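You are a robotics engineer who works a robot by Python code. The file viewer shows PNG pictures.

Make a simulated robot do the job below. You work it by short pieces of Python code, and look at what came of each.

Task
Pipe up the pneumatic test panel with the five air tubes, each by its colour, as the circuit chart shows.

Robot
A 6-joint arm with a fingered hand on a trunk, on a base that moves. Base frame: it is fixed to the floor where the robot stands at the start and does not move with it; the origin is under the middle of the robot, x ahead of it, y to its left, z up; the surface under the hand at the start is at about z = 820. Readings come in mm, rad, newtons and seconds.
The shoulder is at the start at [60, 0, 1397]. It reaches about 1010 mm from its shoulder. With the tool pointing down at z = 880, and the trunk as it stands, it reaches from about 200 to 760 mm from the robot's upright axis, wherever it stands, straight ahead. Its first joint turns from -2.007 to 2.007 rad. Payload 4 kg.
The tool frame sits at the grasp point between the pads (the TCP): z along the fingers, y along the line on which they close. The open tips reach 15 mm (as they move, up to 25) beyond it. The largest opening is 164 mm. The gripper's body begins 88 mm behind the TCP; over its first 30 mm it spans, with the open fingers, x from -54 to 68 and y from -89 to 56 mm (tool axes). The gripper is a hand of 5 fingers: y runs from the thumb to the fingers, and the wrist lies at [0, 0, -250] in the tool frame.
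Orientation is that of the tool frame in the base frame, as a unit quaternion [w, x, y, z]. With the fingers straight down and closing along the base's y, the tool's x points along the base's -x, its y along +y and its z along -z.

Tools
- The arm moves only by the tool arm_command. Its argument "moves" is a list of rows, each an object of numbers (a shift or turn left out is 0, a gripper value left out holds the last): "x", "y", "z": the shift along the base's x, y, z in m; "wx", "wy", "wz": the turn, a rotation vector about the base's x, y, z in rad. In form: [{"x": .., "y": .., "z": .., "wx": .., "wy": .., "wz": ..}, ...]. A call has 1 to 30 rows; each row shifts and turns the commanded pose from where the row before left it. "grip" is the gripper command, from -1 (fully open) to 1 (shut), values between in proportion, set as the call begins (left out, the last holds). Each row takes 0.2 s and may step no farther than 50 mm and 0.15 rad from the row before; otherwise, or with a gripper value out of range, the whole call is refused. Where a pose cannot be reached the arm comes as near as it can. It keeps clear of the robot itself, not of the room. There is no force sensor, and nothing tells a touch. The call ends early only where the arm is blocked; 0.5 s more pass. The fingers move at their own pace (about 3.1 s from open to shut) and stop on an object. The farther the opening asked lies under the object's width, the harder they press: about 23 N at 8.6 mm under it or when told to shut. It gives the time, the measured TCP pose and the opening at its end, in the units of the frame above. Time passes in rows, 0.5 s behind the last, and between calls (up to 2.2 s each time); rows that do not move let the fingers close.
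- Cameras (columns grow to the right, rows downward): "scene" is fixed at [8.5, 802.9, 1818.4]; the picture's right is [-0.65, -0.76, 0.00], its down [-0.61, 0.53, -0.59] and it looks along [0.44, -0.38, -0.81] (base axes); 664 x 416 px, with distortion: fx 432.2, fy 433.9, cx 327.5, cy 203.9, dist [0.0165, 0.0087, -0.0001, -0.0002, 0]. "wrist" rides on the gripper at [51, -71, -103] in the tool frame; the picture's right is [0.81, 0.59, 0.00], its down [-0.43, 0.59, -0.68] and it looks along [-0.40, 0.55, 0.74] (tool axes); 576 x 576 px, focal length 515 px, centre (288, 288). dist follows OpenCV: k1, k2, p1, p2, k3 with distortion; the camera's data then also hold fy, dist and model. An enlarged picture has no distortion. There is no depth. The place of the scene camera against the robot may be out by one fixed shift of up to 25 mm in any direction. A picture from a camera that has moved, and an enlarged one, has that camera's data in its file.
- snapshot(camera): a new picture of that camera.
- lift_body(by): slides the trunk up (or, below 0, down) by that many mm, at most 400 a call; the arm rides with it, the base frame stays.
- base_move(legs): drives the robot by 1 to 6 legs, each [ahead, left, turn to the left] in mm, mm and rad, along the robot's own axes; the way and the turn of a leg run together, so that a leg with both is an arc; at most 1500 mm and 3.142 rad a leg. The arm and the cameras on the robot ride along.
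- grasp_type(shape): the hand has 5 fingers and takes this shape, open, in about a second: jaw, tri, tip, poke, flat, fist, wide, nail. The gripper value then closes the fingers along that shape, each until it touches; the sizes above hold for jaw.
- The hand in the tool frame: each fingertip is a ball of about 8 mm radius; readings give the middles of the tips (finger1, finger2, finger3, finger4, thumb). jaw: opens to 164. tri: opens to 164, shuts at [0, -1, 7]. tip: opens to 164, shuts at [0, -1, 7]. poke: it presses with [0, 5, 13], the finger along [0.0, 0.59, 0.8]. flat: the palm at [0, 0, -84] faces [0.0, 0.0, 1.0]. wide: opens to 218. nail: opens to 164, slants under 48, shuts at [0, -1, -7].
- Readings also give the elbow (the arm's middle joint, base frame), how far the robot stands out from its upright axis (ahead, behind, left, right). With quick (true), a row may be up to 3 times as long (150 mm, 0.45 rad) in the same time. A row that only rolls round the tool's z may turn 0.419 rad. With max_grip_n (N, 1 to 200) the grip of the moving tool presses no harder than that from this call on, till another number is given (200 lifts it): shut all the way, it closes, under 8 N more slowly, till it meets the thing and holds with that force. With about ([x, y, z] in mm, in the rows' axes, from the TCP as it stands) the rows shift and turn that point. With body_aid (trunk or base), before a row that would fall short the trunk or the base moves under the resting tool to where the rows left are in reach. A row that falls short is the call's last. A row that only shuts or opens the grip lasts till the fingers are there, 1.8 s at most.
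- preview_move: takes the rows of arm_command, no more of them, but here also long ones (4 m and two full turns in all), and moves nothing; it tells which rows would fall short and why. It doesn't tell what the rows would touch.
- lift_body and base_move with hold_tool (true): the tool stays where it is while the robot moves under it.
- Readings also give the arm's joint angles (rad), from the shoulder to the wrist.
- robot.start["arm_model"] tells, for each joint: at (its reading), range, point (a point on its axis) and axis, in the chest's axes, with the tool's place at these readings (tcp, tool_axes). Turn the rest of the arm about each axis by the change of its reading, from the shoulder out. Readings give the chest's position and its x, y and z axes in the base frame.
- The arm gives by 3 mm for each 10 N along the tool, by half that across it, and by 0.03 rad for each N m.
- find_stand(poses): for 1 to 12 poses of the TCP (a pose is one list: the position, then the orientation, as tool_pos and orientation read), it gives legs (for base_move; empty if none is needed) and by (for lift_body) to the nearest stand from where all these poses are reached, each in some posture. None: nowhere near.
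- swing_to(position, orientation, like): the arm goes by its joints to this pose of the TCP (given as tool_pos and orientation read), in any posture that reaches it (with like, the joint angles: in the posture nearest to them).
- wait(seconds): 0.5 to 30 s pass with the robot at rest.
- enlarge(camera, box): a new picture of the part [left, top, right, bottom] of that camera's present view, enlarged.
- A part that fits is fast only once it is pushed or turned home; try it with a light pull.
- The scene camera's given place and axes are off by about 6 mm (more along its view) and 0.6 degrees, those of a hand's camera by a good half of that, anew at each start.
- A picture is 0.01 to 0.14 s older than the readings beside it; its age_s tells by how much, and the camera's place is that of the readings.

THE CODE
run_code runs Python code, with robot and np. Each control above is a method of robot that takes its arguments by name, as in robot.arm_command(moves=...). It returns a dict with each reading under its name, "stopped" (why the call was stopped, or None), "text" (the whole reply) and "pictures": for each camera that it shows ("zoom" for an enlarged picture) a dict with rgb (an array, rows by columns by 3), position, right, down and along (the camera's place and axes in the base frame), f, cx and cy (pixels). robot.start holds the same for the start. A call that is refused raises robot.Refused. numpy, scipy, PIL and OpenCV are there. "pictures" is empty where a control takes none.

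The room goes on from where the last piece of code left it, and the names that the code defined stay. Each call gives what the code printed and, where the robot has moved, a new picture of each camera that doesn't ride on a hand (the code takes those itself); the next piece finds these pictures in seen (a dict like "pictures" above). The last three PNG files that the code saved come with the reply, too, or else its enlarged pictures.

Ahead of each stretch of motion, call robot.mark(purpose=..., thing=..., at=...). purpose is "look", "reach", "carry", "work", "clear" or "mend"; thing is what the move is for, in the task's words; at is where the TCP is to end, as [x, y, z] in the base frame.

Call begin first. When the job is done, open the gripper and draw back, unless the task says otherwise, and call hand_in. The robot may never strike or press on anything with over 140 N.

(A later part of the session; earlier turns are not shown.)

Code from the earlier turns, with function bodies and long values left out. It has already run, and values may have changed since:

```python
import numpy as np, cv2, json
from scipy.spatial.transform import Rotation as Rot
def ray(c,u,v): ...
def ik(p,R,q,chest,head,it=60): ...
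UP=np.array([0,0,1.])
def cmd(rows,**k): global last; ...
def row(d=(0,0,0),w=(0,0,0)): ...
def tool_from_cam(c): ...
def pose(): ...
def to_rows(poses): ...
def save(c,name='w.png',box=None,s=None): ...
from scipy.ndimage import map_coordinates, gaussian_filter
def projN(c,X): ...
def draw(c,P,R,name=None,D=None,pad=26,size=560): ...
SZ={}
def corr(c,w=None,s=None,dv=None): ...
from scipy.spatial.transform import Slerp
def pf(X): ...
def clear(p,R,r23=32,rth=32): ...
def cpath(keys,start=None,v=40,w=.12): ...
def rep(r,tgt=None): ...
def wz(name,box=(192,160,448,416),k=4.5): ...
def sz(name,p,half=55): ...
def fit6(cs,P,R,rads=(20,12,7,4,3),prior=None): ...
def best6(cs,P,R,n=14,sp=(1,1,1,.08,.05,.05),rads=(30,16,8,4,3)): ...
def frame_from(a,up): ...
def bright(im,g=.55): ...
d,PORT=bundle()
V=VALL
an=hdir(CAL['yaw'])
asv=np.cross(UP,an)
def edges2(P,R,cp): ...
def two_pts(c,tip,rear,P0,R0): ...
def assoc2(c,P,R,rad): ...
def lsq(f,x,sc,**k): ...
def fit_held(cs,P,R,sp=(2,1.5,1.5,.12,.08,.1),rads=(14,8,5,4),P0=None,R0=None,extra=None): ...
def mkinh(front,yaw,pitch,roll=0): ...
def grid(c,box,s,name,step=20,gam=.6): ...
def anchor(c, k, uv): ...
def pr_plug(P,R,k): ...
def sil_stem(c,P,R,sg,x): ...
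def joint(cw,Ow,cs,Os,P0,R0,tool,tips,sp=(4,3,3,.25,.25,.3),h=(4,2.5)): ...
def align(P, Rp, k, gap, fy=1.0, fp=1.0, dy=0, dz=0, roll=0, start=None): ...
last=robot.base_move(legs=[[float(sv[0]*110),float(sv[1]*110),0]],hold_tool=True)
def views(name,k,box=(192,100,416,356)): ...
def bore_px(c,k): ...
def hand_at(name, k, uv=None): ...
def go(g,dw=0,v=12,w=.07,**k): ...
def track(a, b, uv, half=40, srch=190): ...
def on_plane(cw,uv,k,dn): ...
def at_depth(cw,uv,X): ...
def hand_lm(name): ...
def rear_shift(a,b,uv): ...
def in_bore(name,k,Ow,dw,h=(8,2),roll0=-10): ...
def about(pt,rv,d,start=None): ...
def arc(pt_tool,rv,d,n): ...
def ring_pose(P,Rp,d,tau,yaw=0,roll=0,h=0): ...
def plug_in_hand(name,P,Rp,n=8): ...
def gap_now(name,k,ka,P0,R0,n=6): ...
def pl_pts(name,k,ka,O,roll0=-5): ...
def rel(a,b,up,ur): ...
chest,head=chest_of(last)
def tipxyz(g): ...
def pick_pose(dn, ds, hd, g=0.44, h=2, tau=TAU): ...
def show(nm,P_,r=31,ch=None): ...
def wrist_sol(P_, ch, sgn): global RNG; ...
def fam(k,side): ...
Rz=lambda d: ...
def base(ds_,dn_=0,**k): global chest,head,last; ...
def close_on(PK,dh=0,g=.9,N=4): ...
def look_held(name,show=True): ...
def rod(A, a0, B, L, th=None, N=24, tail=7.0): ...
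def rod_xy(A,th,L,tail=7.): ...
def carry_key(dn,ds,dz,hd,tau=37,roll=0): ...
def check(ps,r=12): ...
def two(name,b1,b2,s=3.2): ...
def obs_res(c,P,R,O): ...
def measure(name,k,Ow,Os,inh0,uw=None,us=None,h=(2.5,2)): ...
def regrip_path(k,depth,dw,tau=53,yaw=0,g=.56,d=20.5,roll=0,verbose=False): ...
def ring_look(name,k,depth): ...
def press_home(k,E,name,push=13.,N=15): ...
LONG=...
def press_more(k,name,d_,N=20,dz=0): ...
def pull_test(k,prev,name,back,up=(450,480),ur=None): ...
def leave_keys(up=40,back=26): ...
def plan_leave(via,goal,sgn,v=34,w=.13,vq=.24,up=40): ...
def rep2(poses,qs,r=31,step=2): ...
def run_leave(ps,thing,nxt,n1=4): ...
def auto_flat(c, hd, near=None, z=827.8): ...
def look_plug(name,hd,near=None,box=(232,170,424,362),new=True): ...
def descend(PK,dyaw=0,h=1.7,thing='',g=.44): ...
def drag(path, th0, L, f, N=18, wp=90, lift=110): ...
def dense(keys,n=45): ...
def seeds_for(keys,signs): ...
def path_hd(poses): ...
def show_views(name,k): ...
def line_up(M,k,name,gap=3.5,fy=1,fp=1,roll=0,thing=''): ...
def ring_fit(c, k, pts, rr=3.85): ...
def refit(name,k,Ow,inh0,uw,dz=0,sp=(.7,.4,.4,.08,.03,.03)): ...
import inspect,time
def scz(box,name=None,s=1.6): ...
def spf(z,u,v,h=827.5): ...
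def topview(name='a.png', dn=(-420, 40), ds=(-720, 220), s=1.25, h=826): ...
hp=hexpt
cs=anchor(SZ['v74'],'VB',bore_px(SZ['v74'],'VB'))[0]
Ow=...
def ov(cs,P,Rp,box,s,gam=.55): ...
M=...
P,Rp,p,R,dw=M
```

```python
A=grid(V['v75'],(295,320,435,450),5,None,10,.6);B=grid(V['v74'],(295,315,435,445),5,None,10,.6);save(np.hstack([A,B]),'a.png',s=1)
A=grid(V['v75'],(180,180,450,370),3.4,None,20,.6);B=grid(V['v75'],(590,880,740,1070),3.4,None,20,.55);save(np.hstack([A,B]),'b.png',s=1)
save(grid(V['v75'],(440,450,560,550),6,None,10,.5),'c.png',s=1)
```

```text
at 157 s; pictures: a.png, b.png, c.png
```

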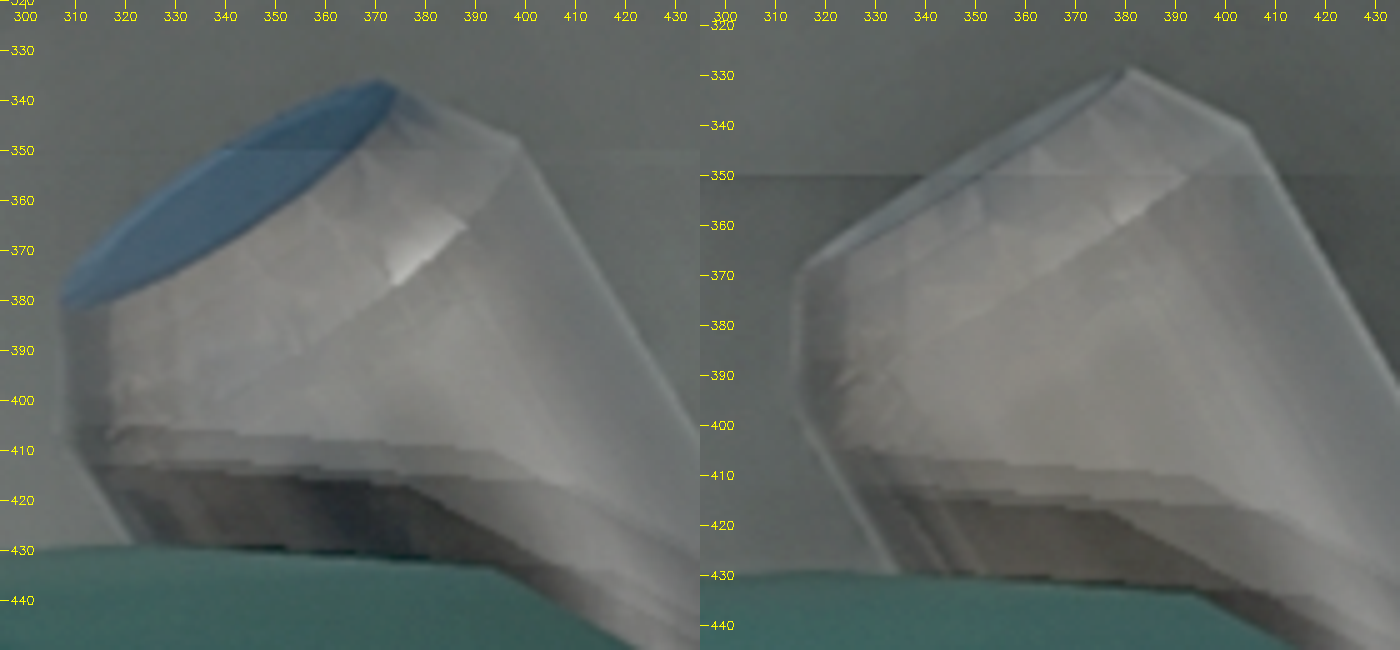

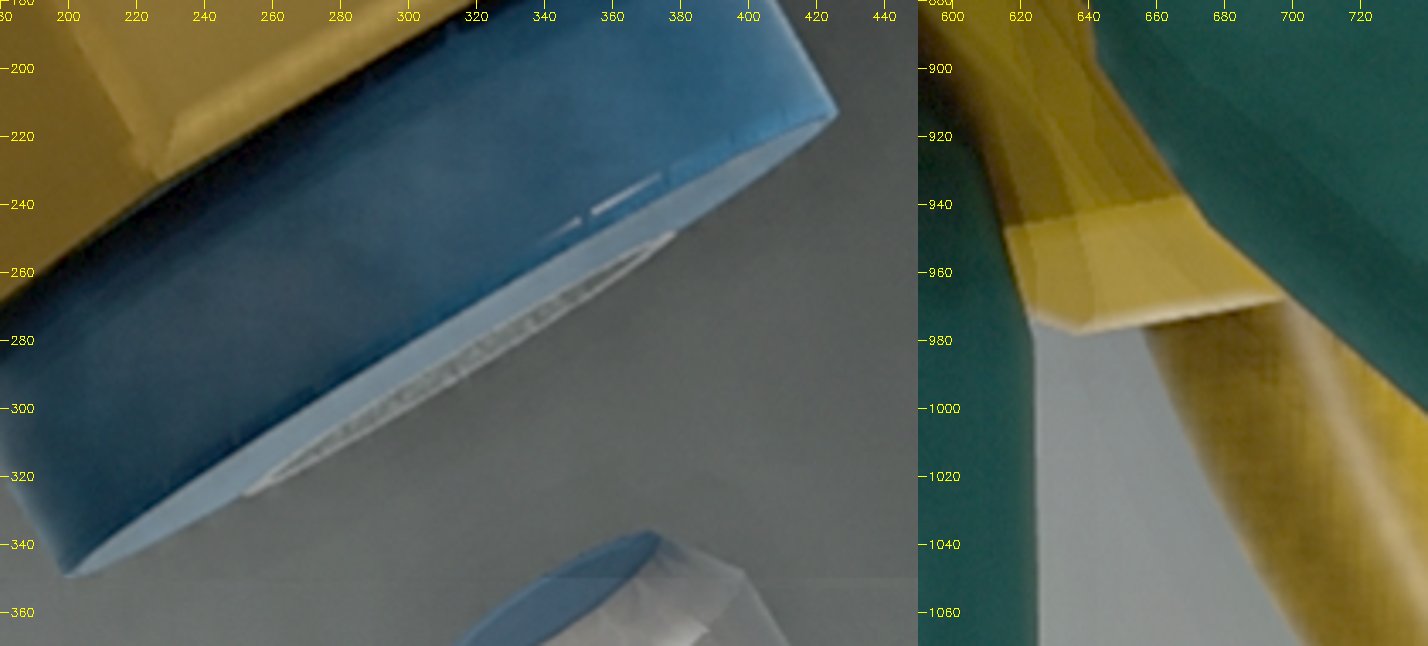

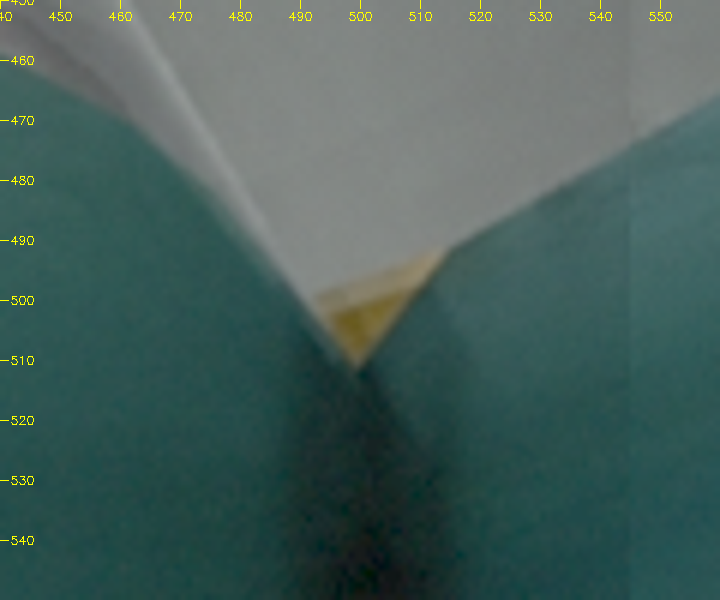

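```python
def edge_pts(c,A,B,n=12,half=7,ch=None,sg=0,sm=.8):
    # sub-pixel edge points near the segment A-B
    im=c['rgb'].astype(float);im=im.mean(2) if ch is None else im@np.array(ch,float);im=gaussian_filter(im,sm);A,B=np.array(A,float),np.array(B,float);t=(B-A)/np.linalg.norm(B-A);nr=np.array([t[1],-t[0]]);s=np.arange(-half,half+.01,.1);o=[]
    for f_ in np.linspace(0,1,n):
        q=A+(B-A)*f_;pr=np.mean([map_coordinates(im,[q[1]+s*nr[1]+e*t[1],q[0]+s*nr[0]+e*t[0]],order=3) for e in(-1,0,1)],0);g=np.gradient(pr);i=np.argmax(np.abs(g) if sg==0 else g*sg);o.append(q+nr*s[i])
    return np.array(o)
def lfit(X): m=X.mean(0);d=np.linalg.svd(X-m)[2][0];return m,d,np.abs(np.cross(X-m,d)).max()
for n,Rr,Ll in(('v74',((408,347),(490,486)),((318,404),(331,426))),('v75',((402,354),(478,478)),((311,413),(320,426)))):
    a=edge_pts(V[n],*Rr,20,4,sg=-1);b=edge_pts(V[n],*Ll,8,4,sg=0);m,d,e=lfit(a);print(n,'dir',d.round(3),'err',round(e,2),'widths',np.abs(np.cross(b-m,d)).round(1))
A=grid(V['v74'],(90,70,380,310),2.6,None,20,.6);B=grid(V['v75'],(150,130,440,370),2.6,None,20,.6);save(np.hstack([A,B]),'a.png',s=1)
```

```text
v74 dir [0.51 0.86] err 0.07 widths [105.2 105.2 105.1 105.  104.9 104.9 104.9 105. ]
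v75 dir [0.52 0.85] err 0.14 widths [108.4 108.1 108.1 108.  108.  107.9 107.9 107.8]
at 157 s; pictures: a.png
```

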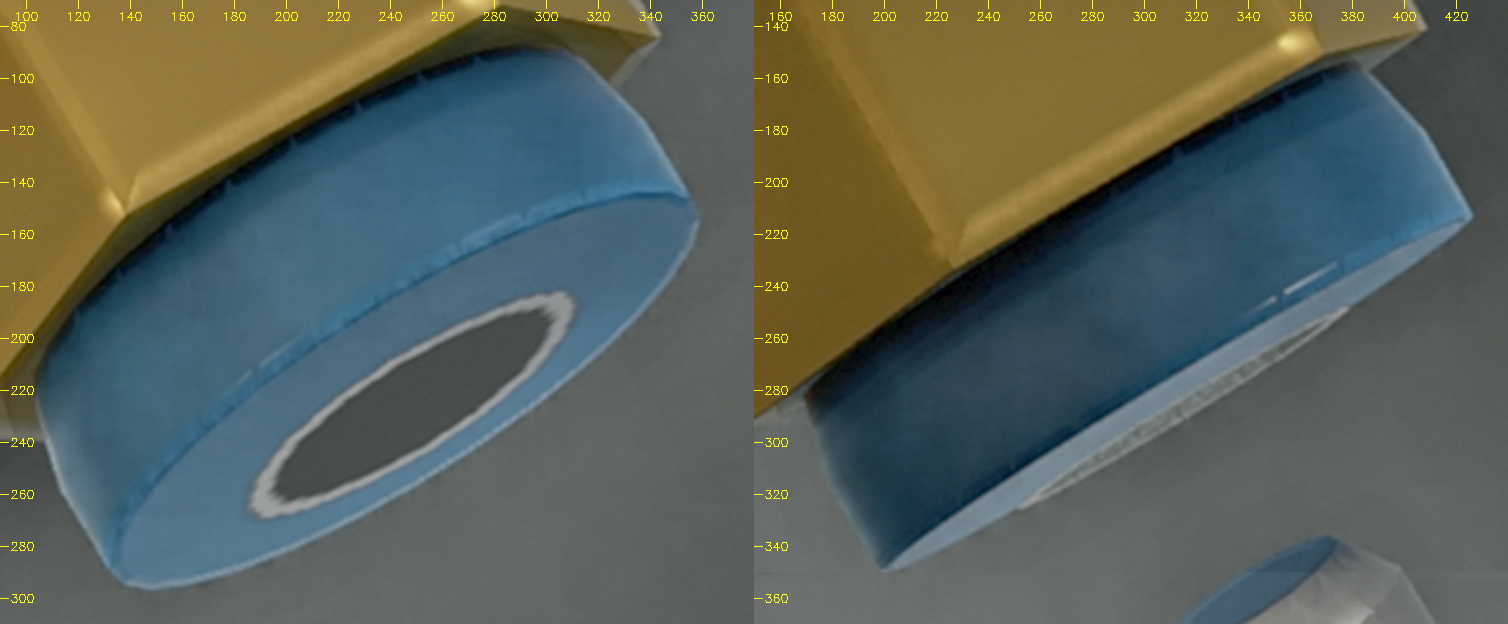

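```python
def tip_dir(cw,uv,tilt,dimg):
    # plug axis from the end face's tilt to the view ray (toward the camera +) and the stem's direction in the picture (towards the tip)
    o,d=ray(cw,*uv);o2,d2=ray(cw,*(np.array(uv)+np.array(dimg)*5));t=d2-d*(d2@d);t/=np.linalg.norm(t);return t*np.cos(np.radians(tilt))-d*np.sin(np.radians(tilt))
def ang(a): return np.degrees([np.arctan2(a@asv,a@an),-np.arcsin(a[2])]).round(1)
c74=anchor(V['v74'],'VB',(248.4,225.4))[0];c75,dw75=anchor(V['v75'],'VB',(314.8,286.5))
dep=lambda c,X:(X-c['position'])@c['along']
T74=M[0]+M[1][:,0]*13.5;print('v74 depths',dep(c74,T74),dep(c74,PORT['VB']),'stem dia',105.1*dep(c74,T74)/c74['f'],'collar dia',263.6*dep(c74,PORT['VB'])/c74['f'])
print('v75 port depth',dep(c75,PORT['VB']),'by size',dep(c74,PORT['VB'])*263.6/265,'offset',pf(PORT['S1']+dw75))
o,d=ray(c75,340.5,358.8);D=dep(c74,T74)*105.1/108.1+(dep(c75,PORT['VB'])-dep(c74,PORT['VB'])*263.6/265);T75=o+d*D/(d@c75['along']);print('tip rel port',pf(T75)-pf(PORT['VB']))
a74=tip_dir(c74,(348.2,348.2),3.4,(-.51,-.86));a75=tip_dir(c75,(340.5,358.8),11.5,(-.53,-.848));print(ang(a74),ang(a75))
print('port axis check',ang(tip_dir(c74,(248.4,225.4),-np.degrees(np.arcsin(88/263.6)),(-.527,-.85))),ang(tip_dir(c75,(314.8,286.5),-3.8,(-.515,-.857))))
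for n,c_,T,a in(('v74',c74,T74,a74),('v75',c75,T75,a75)):
    p,R=tool_from_cam(V[n]);p=p+anchor(V[n],'VB',(248.4,225.4) if n=='v74' else (314.8,286.5))[1];F=frame_from(a,UP);print(n,[(F.T@(p+R@V[n]['tips'][i]-T+a*13.5)).round(1).tolist() for i in range(5)],projN(c_,(T+F@hp(-41.5,60,5))[None]).round(0))
```

```text
v74 depths 144.04640952215004 144.90658348037866 stem dia 5.880472962042326 collar dia 14.836813130871166
v75 port depth 145.25092305577058 by size 144.14103926576536 offset [[-1.43  0.98  0.23]]
tip rel port [[-4.22 -0.72  5.12]]
[ -5.2 -13.1] [ -2.  -12.4]
port axis check [2.3 5.1] [1.1 1. ]
v74 [[-7.3, -9.6, 16.4], [-19.8, -11.6, 9.9], [-20.7, 9.4, 9.9], [-8.8, 11.4, 17.4], [-0.9, 0.6, 18.8]] [[660. 998.]]
v75 [[-4.8, -9.1, 16.3], [-18.0, -11.5, 11.7], [-19.4, 9.4, 10.9], [-6.7, 12.0, 16.6], [1.6, 1.4, 17.3]] [[661. 988.]]
at 157 s; pictures: none, as the robot has not moved
```

```python
p,R=pose();d=-UP*4.4+asv*.6+an*2.2;robot.mark(purpose='carry',thing='the yellow tube\'s left plug to '+LONG['VB'],at=(p+d).tolist())
r=cmd([row(d*.6),row(d*.4)]);print(r['fingertips'],pf(pose()[0])-pf(p));c,z=views('v76','VB')
save(grid(V['v76'],(170,170,520,520),3.2,None,20,.6),'a.png',s=1);print(track('v75','v76',(352,372),28,40))
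```

```text
[[10.1, -3.5, 4.9], [11.4, 10.6, 6.6], [-9.6, 10.4, 6.8], [-11.0, -3.4, 3.9], [0.2, -10.8, 5.1]] [[ 0.92  0.85 -3.97]]
(array([352, 372]), 0.98)
at 158 s; pictures: scene, a.png
```

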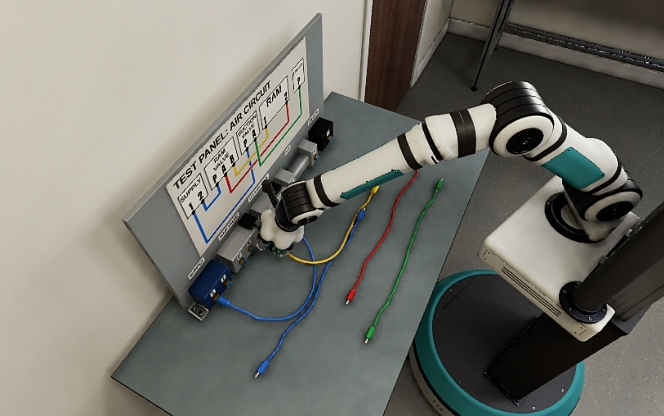

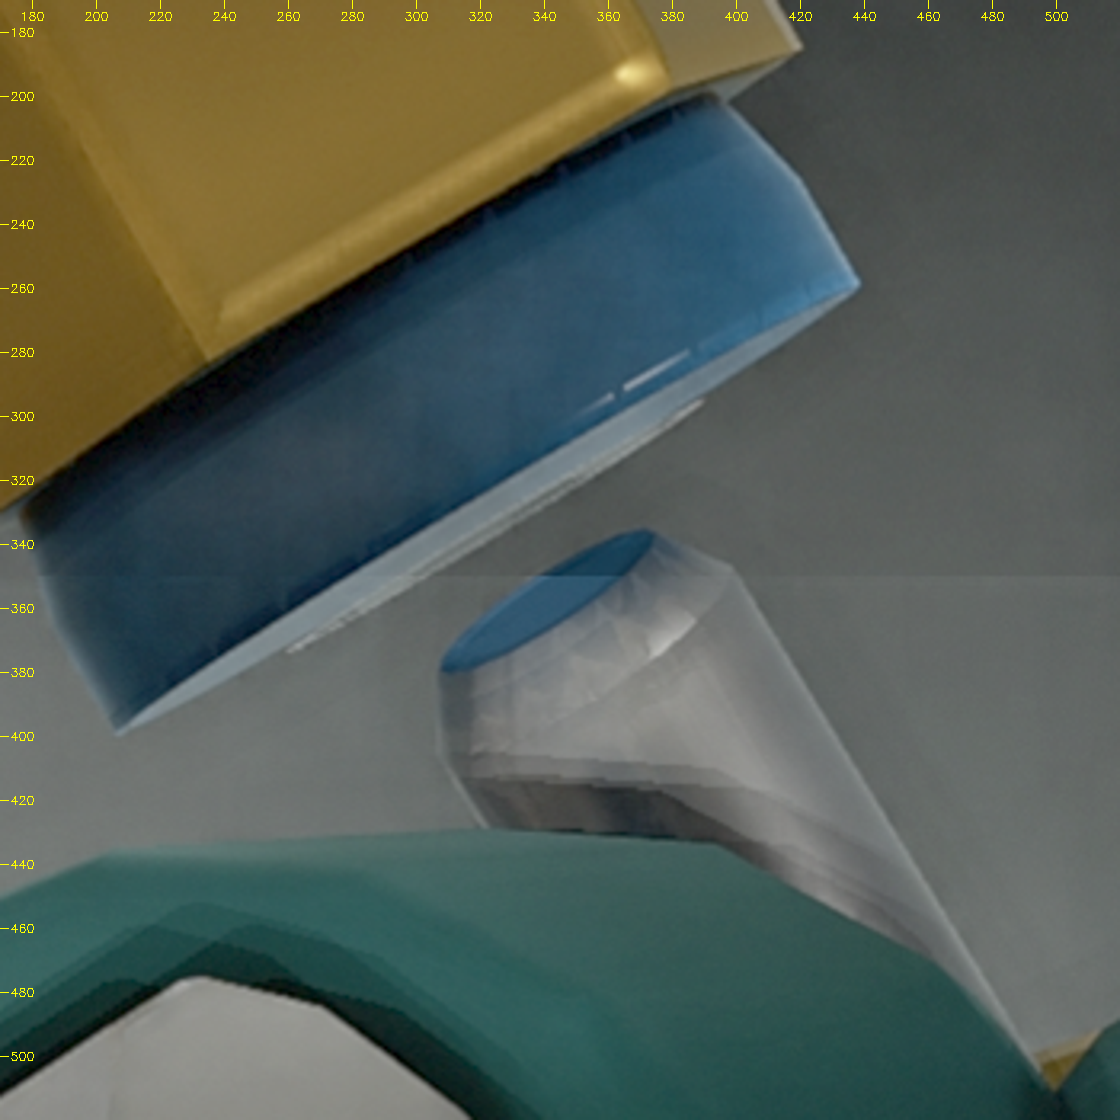

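```python
p,R=pose();robot.mark(purpose='work',thing='push the yellow tube into '+LONG['VB'],at=(p+an*10+UP*7).tolist())
r=cmd([row(an*2.2),row(an*2.2+UP*.3)]);print(r['fingertips'],pf(pose()[0])-pf(p));c,z=views('v77','VB')
save(grid(V['v77'],(170,170,560,560),2.6,None,20,.6),'a.png',s=1);rear_shift('v76','v77',(650,965))
```

```text
[[10.2, -1.5, 4.6], [10.5, 11.1, 7.0], [-9.6, 10.4, 6.8], [-11.0, -3.4, 3.9], [0.2, -10.8, 5.1]] [[ 5.17 -0.02 -0.53]]
rear moved px [13.  5.] 0.84 mm [0.8 0.3]
at 159 s; pictures: scene, a.png
```

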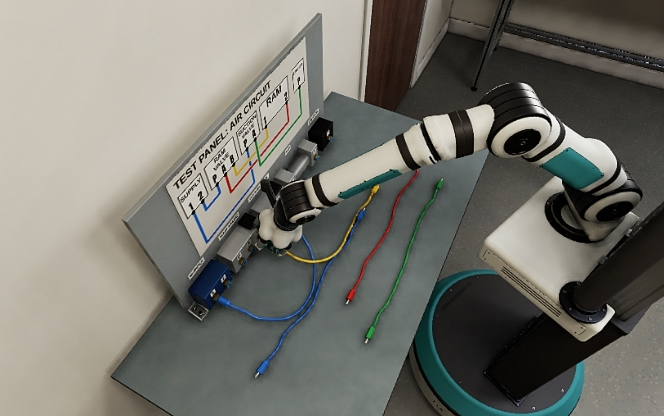

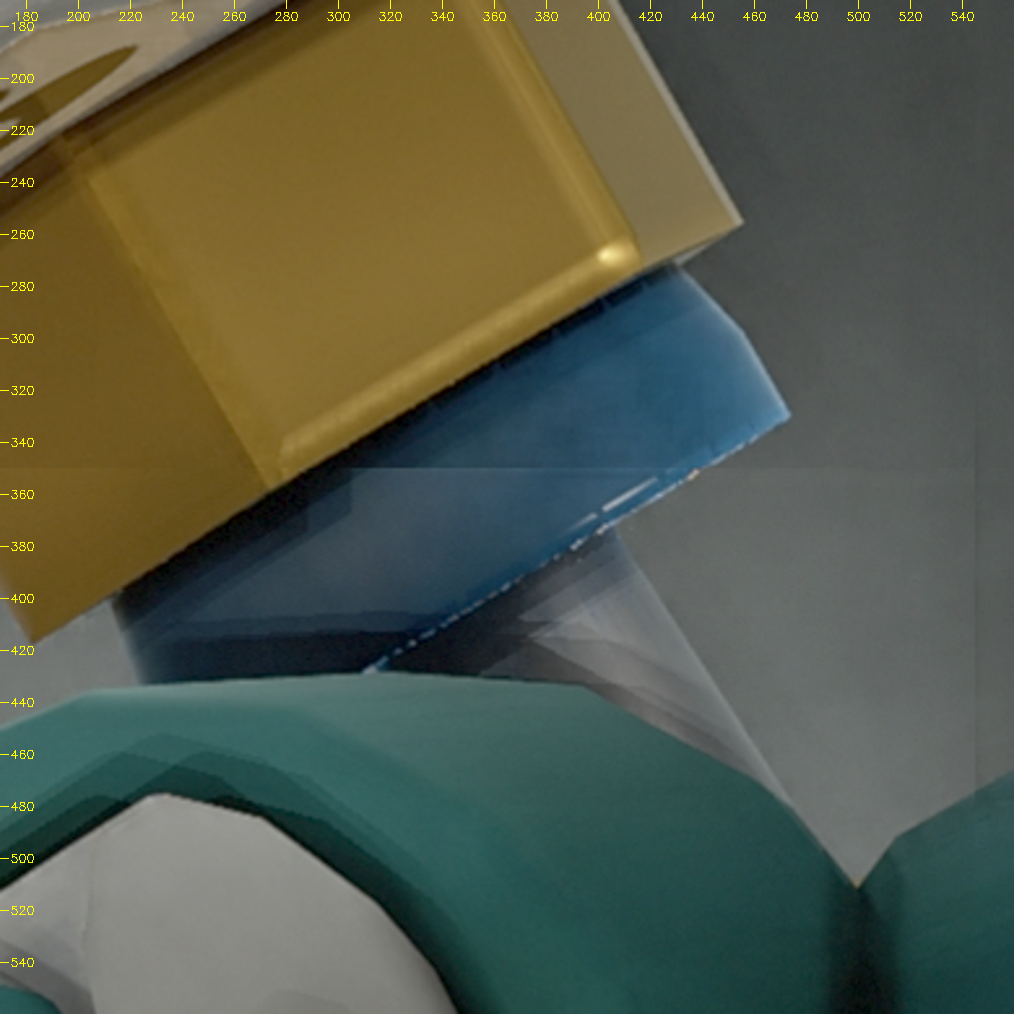

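```python
p,R=pose();r=cmd([row(UP*2.5),row(UP*2.3+an*.5),row(UP*1.7+an*1.2),row(UP*.5+an*1.5)]);print(r['fingertips'],pf(pose()[0])-pf(p));c,z=views('v78','VB')
save(bright(c['rgb'],.65),'a.png',s=.85);rear_shift('v77','v78',(663,968));print(track('v77','v78',(405,270),30,140))
```

```text
[[10.4, -2.7, 4.8], [8.0, 9.9, 4.6], [-6.0, 8.5, 5.3], [-11.0, -3.4, 3.9], [0.2, -10.8, 5.1]] [[5.54 1.74 7.7 ]]
rear moved px [-68.  -9.] 0.45 mm [-4.  -0.5]
(array([490, 316]), 0.99)
at 160 s; pictures: scene, a.png
```

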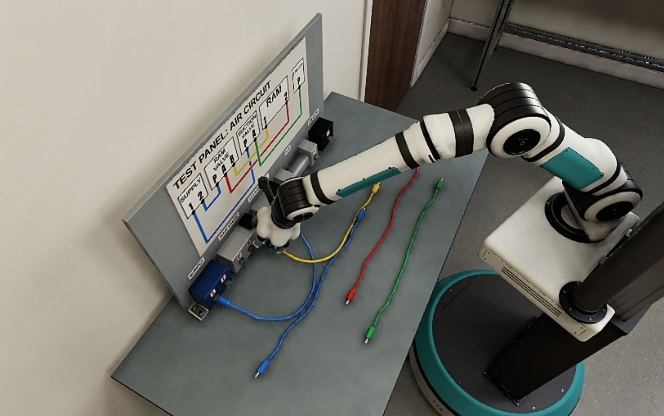

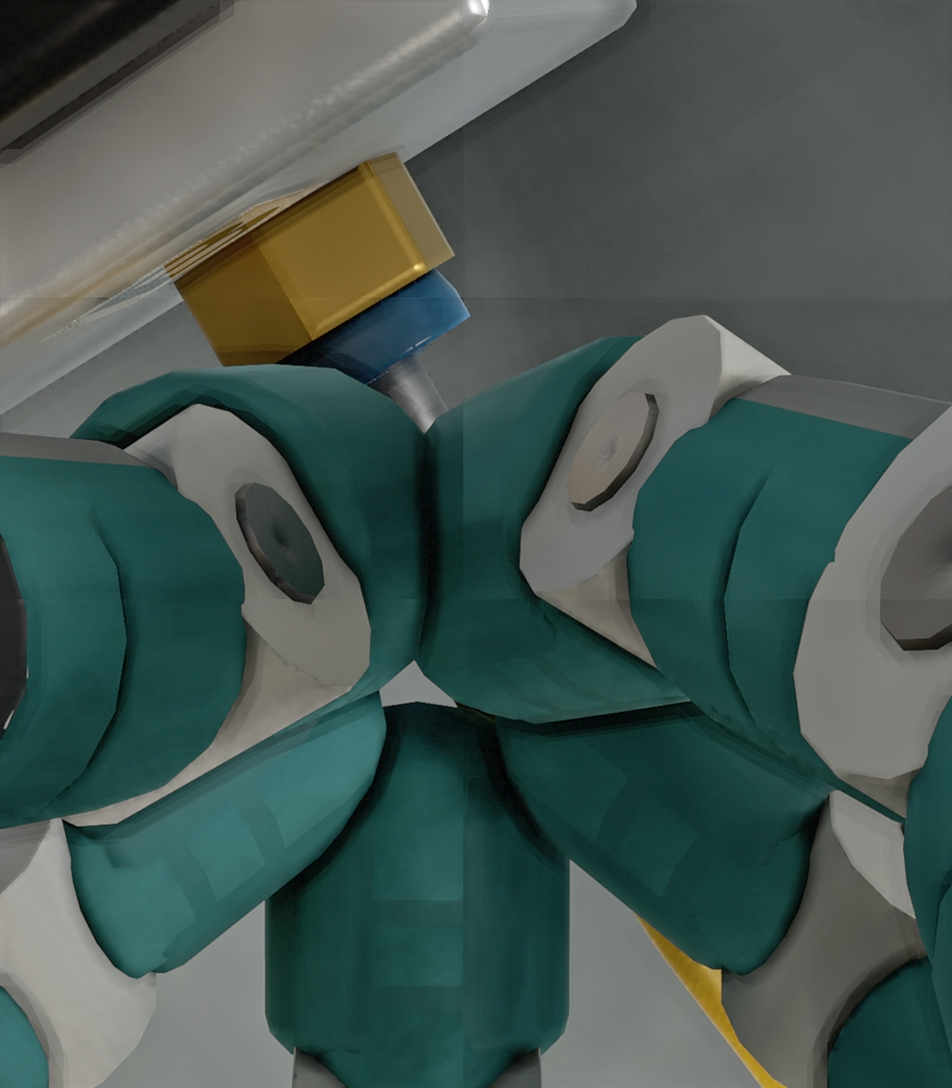

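```python
z=sz('v78b',PORT['VB']-an*30,40);save(bright(z['rgb'],.6),'a.png',s=1.7)
save(grid(V['v78'],(380,300,640,560),3.6,None,20,.55),'b.png',s=1)
c=wz('v78c',(260,250,576,566),3);save(bright(c['rgb'],.65),'c.png',s=1)
```

```text
at 160 s; pictures: a.png, b.png, c.png
```

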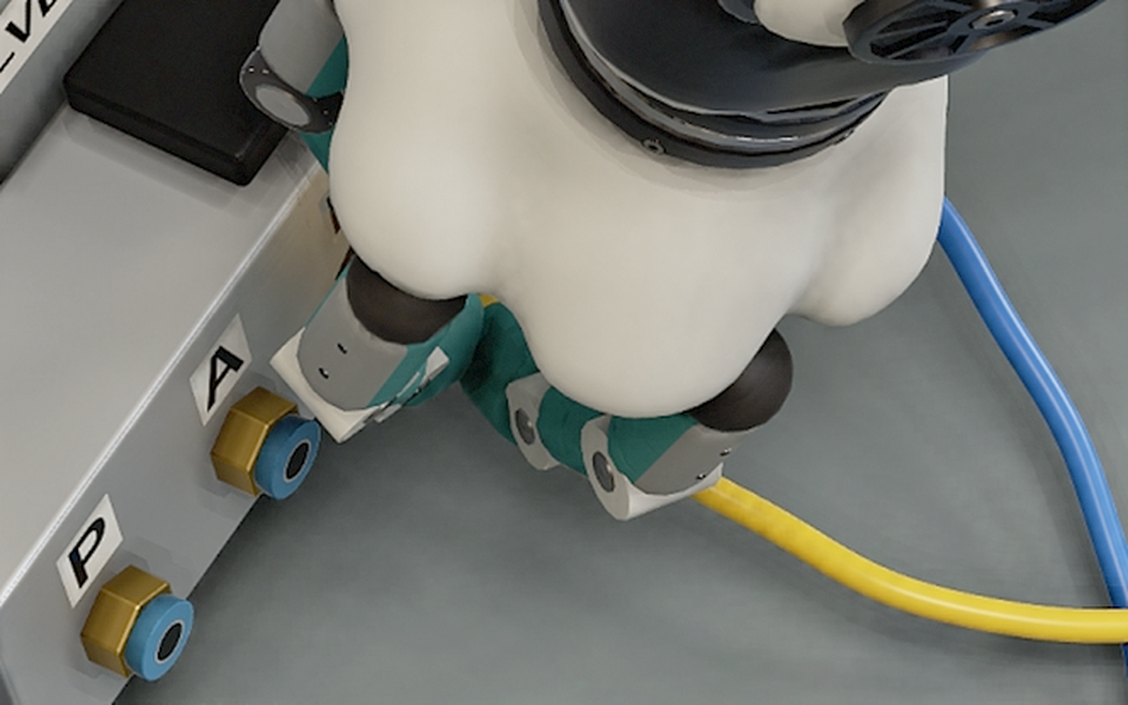

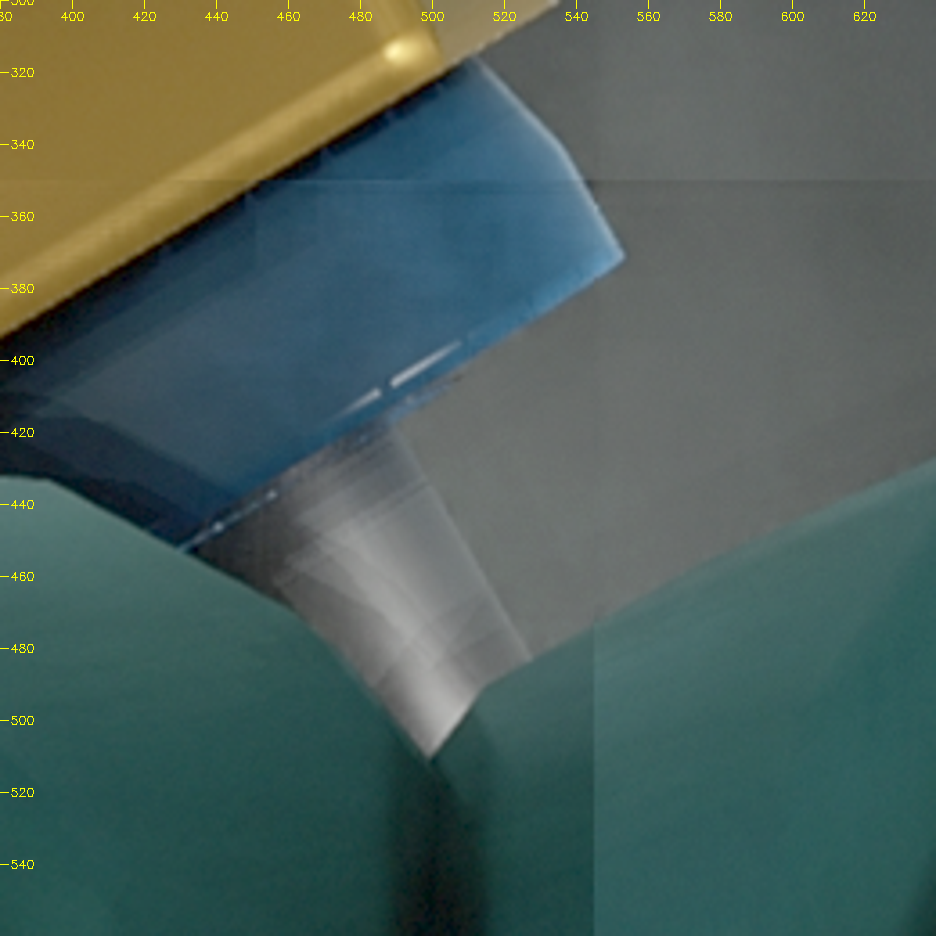

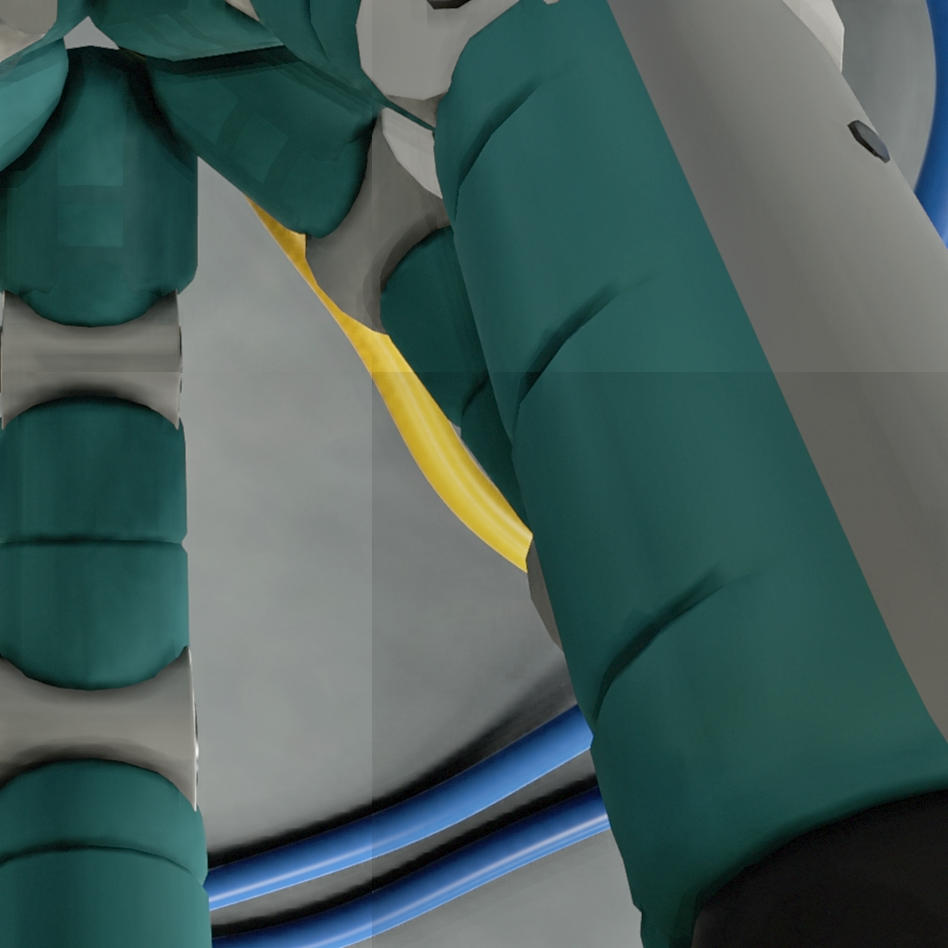

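```python
def regrip2(k,depth,dw,lift=(4,6),stop=0,tau=53,yaw=0,g=.56,d=20.5,roll=0,pitch=0,verbose=True):
    p,R=pose();Rf=Rot.from_rotvec(asv*np.radians(pitch)).as_matrix()@frame_from(an,UP);Pf=PORT[k]-Rf[:,0]*(13.5-depth)-dw;goal=ring_pose(Pf,Rf,d,tau,yaw,roll,h=.3+stop);S=Slerp([0,1],Rot.from_matrix([R,goal[1]]));c0=p+R@[0,0,7]
    mk=lambda c,t:(c-S(t).as_matrix()@[0,0,7],S(t).as_matrix())
    pre=[(p,R),mk(c0+UP*lift[0]-an*.5,.06),mk(c0+UP*lift[1]-an*3,.2)];cg=goal[0]+goal[1]@[0,0,7]
    ps=pre+cpath([mk(c0+UP*lift[1]-an*8,.42),mk(cg+UP*max(14-stop,6),.78),goal],start=pre[-1],v=10,w=.1)[1:];q=last['joint angles'];r_=49-41*g;out=[]
    for i,P_ in enumerate(ps):
        q,e=ik(*P_,q,chest,head);rr=min(r_,12+5*i);f2=Rf.T@(P_[0]+P_[1]@[max(7,.588*rr),.809*rr,7]-Pf);out.append((q[4:].round(2),round(e,3),clear(P_[0]+dw,P_[1],rr,rr)[:3],f2.round(0)))
    if verbose: [print(*o) for o in out]
    t=robot.preview_move(moves=to_rows(ps))['text'];print(len(ps),'rows',min(o[2] for o in out),out[-1][0],t[:22] if t.startswith('every') else t)
    return ps,goal,t.startswith('every')
ps,goal,ok=regrip2('VB',4,dw75,stop=9,pitch=-8)
```

```text
[ 2.77 -0.75  0.77] 0.0 (np.float64(6.0), 'th', 'box1') [-14.  -4.  16.]
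[ 2.73 -0.72  0.81] 0.0 (np.float64(5.9), 'th', 'box1') [-18.  -7.  19.]
[ 2.61 -0.64  0.93] 0.0 (np.float64(5.0), 'th', 'box1') [-23. -10.  19.]
[ 2.56 -0.61  0.99] 0.0 (np.float64(3.7), 'th', 'box1') [-27. -13.  17.]
[ 2.44 -0.56  1.12] 0.0 (np.float64(7.2), 'th', 'box1') [-29. -12.  17.]
[ 2.22 -0.51  1.35] 0.0 (np.float64(11.1), 'th', 'box1') [-32. -13.  14.]
[ 1.95 -0.48  1.63] 0.0 (np.float64(14.8), 'th', 'box1') [-34. -15.   7.]
[ 1.69 -0.49  1.91] 0.0 (np.float64(13.2), 'th', 'VB') [-35. -16.   0.]
[ 1.52 -0.51  2.09] 0.0 (np.float64(12.2), 'th', 'VB') [-34. -15.  -4.]
[ 1.45 -0.53  2.17] 0.0 (np.float64(11.7), 'th', 'VB') [-34. -15.  -6.]
10 rows (np.float64(3.7), 'th', 'box1') [ 1.45 -0.53  2.17] every row is in reach
at 160 s; pictures: scene
```

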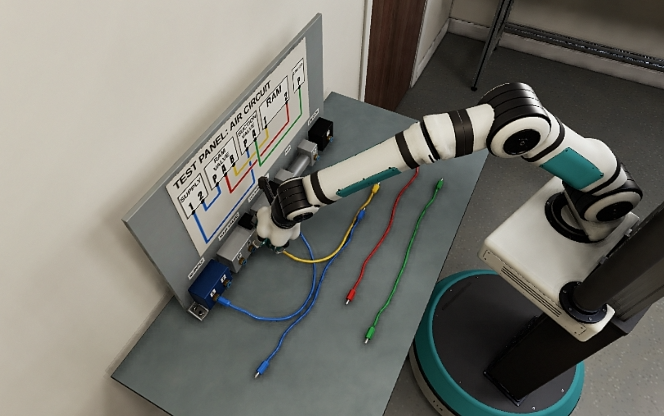

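```python
ps,goal,ok=regrip2('VB',4,dw75,stop=12,pitch=-8,verbose=False)
if ok:
    robot.mark(purpose='reach',thing='grip the yellow plug in '+LONG['VB']+' for pressing',at=(goal[0]-UP*12).tolist())
    r=cmd(to_rows(ps),grip=.56);rep(r);print(r['fingertips']);E=ring_look('v79','VB',4);z=sz('v79',PORT['VB']-an*15,30);save(bright(z['rgb'],.6),'b.png',s=1.5)
```

```text
10 rows (np.float64(3.7), 'th', 'box1') [ 1.45 -0.53  2.16] every row is in reach

t 162.0 stop None tcp [684.93 299.42 887.6 ] cam-tcp [684.97 298.73 888.82] w 35.8 q [-1.063, 0.677, 0.0, 1.742, 1.436, -0.536, 2.18]
 tips [14.1, 21.3, 7.2] [-15.7, 20.5, 7.0] [0.1, -26.4, 6.8]
[[25.2, -8.5, 5.6], [14.1, 21.3, 7.2], [-15.7, 20.5, 7.0], [-25.4, -7.4, 7.6], [0.1, -26.4, 6.8]]
score 57 centre off [-0.8 -2.9 10.9] tip rel port (in,left,up) [ 2.8 -0.7  0.7] yaw(left+),pitch(down+),roll [ -3.4 -14.8  12.9]
at 162 s; pictures: scene, a.png, b.png
```

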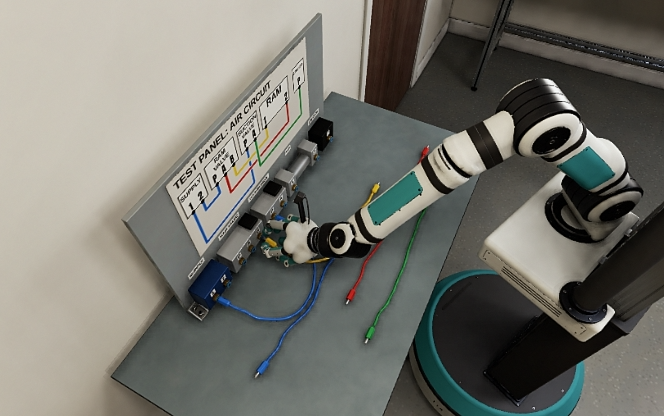

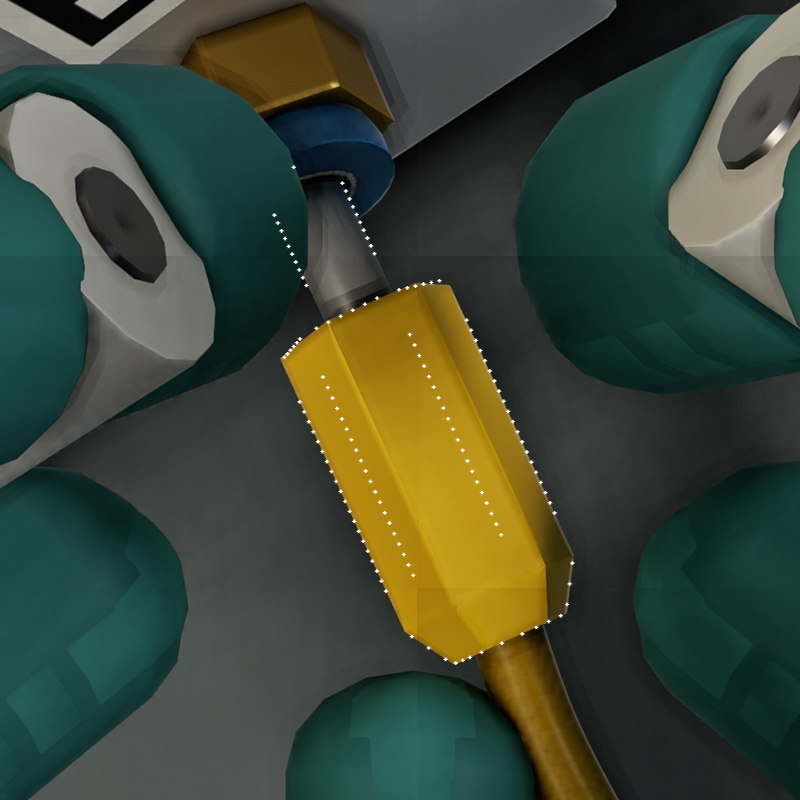

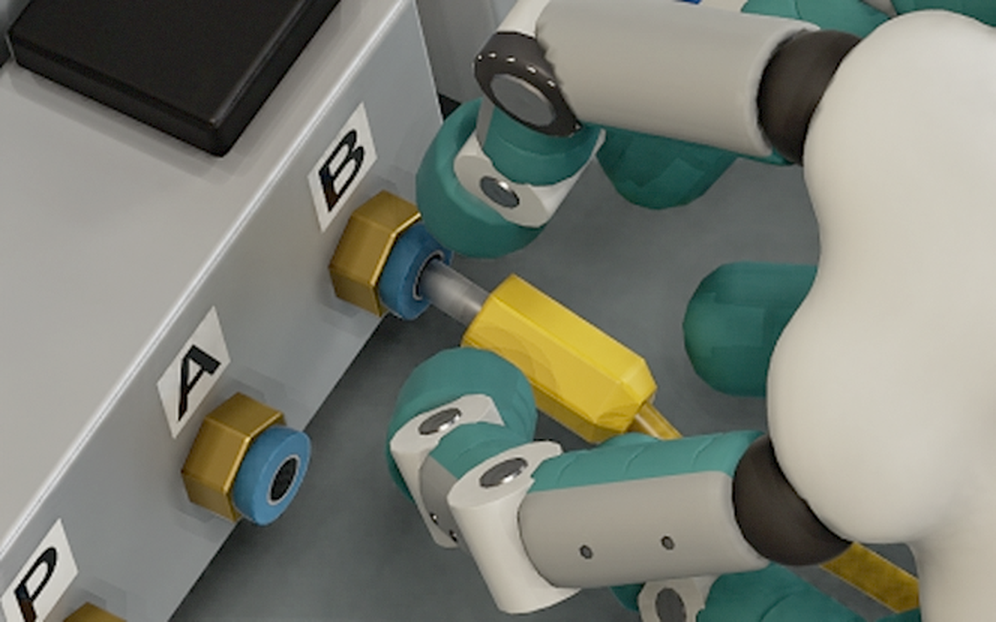

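```python
two('v79',(330,440,640,760),(480,860,760,1100),2.3);z=sz('v79',PORT['VB']-an*18,22);grid(z,(130,60,560,400),2.6,'b.png',20,.6);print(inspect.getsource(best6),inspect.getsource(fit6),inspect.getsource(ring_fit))
```

```text
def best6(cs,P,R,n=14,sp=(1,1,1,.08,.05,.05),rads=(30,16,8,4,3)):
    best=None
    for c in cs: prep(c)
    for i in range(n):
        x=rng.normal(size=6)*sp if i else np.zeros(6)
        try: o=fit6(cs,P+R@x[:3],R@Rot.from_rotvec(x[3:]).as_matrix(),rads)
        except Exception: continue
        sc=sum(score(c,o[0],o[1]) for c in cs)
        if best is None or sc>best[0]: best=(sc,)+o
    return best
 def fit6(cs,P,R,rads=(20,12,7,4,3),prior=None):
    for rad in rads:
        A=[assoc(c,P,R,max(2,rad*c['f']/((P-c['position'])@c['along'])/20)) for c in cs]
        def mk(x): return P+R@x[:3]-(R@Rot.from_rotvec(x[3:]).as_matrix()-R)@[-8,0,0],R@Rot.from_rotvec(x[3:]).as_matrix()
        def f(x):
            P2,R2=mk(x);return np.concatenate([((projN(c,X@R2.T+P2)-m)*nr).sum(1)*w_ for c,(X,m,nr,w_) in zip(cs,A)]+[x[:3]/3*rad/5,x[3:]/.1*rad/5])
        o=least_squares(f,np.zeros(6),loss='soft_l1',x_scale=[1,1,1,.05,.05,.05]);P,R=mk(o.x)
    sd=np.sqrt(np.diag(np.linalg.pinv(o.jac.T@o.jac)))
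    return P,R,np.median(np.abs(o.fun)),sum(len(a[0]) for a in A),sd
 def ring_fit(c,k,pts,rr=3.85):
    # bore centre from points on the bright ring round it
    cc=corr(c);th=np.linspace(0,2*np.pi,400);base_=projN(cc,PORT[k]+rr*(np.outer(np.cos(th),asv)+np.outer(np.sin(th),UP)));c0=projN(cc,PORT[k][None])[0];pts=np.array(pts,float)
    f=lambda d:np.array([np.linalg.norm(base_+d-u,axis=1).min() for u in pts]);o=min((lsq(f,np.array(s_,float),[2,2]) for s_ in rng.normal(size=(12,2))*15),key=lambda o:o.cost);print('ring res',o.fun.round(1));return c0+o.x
at 162 s; pictures: a.png, b.png
```

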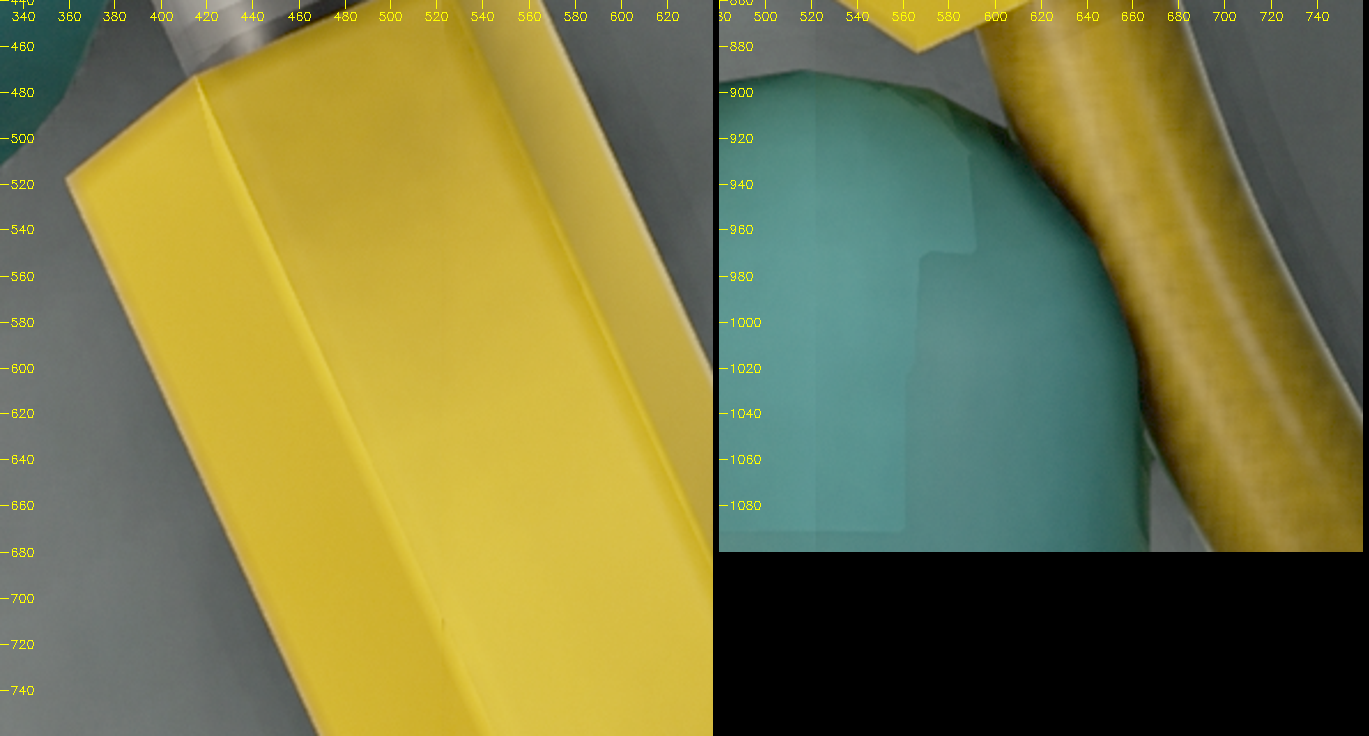

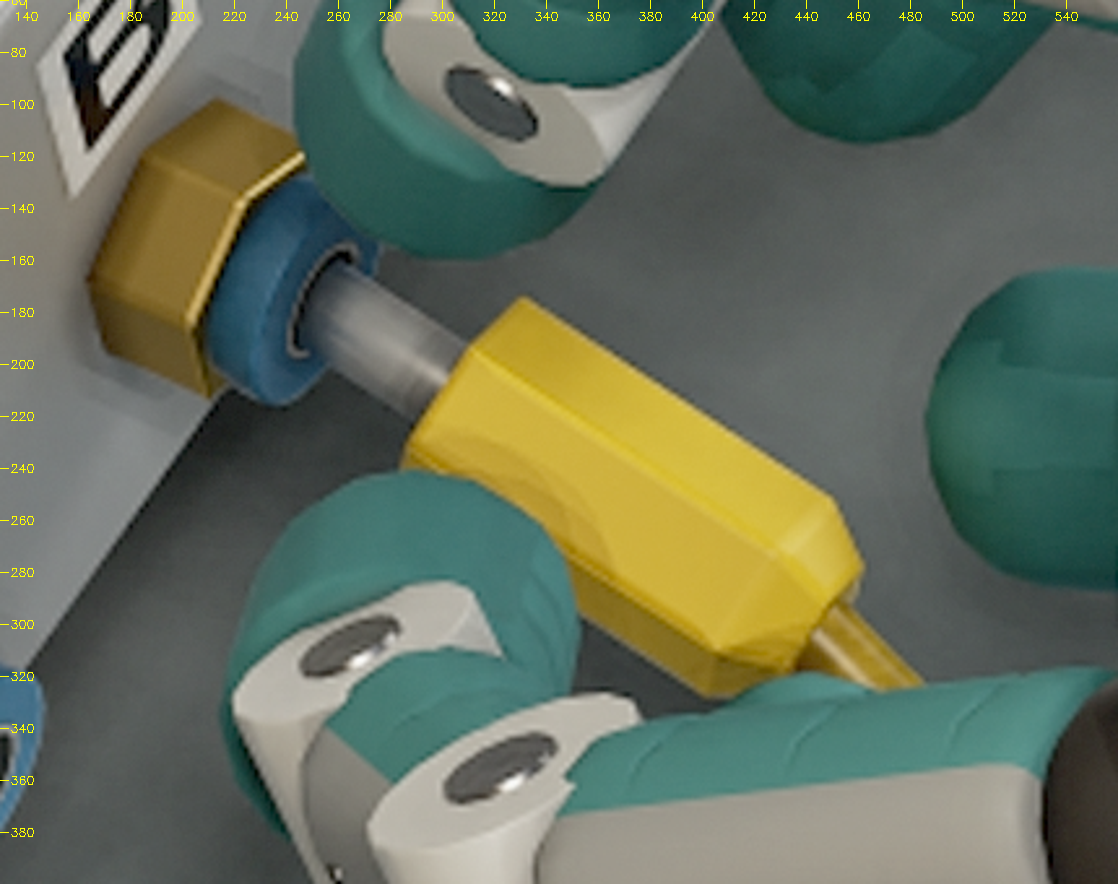

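```python
def both_look(name,k,P0,R0,us=None,rolls=(0,.26,.52,.78)):
    # plug in the port, seen by both cameras; the hand's offset is fitted too
    cw=corr(V[name]);cs=anchor(SZ[name],k,us if us is not None else BS(SZ[name],k))[0];p,R=tool_from_cam(V[name]);out=[]
    for c_ in(cw,cs):
        best=max((best6([c_],P0,frame_from(R0[:,0],UP)@Rot.from_euler('x',ro).as_matrix(),n=4,sp=(1,1,1,.04,.02,.02)) for ro in rolls),key=lambda o:o[0]);print(round(best[0]),end=' ');pr_plug(best[1],best[2],k)
    best=max((best6([cw,cs],P0,frame_from(R0[:,0],UP)@Rot.from_euler('x',ro).as_matrix(),n=4,sp=(1,1,1,.04,.02,.02)) for ro in rolls),key=lambda o:o[0]);print(round(best[0]),end=' ');pr_plug(best[1],best[2],k)
    save(np.hstack([draw(cw,best[1],best[2],size=700,pad=30),draw(cs,best[1],best[2],size=700,pad=30)]),'a.png',s=1);return best[1],best[2]
Pb,Rb=both_look('v79','VB',E[1],E[2],us=(255.5,174.8),rolls=(.4,.5,.6))
p,R=pose();F=frame_from(Rb[:,0],UP);print([(F.T@(p+R@np.array(t)-Pb)).round(1).tolist() for t in last['fingertips']],F.T@(p+R@[0,0,7]-Pb))
```

```text
72 tip rel port (in,left,up) [ 2.7 -0.6  0.5] yaw(left+),pitch(down+),roll [ -3.  -14.1  31.2]
56 tip rel port (in,left,up) [2.2 1.  2. ] yaw(left+),pitch(down+),roll [ -2.9 -13.1  28.6]
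102 tip rel port (in,left,up) [ 3.2 -0.2 -0.7] yaw(left+),pitch(down+),roll [ -2.8 -13.3  29.3]
[[-11.3, -29.2, 22.9], [-33.7, -18.9, 2.7], [-34.6, 10.9, 3.6], [-13.2, 21.4, 21.1], [2.0, -3.5, 33.6]] [-18.13  -4.2   16.57]
at 162 s; pictures: a.png
```

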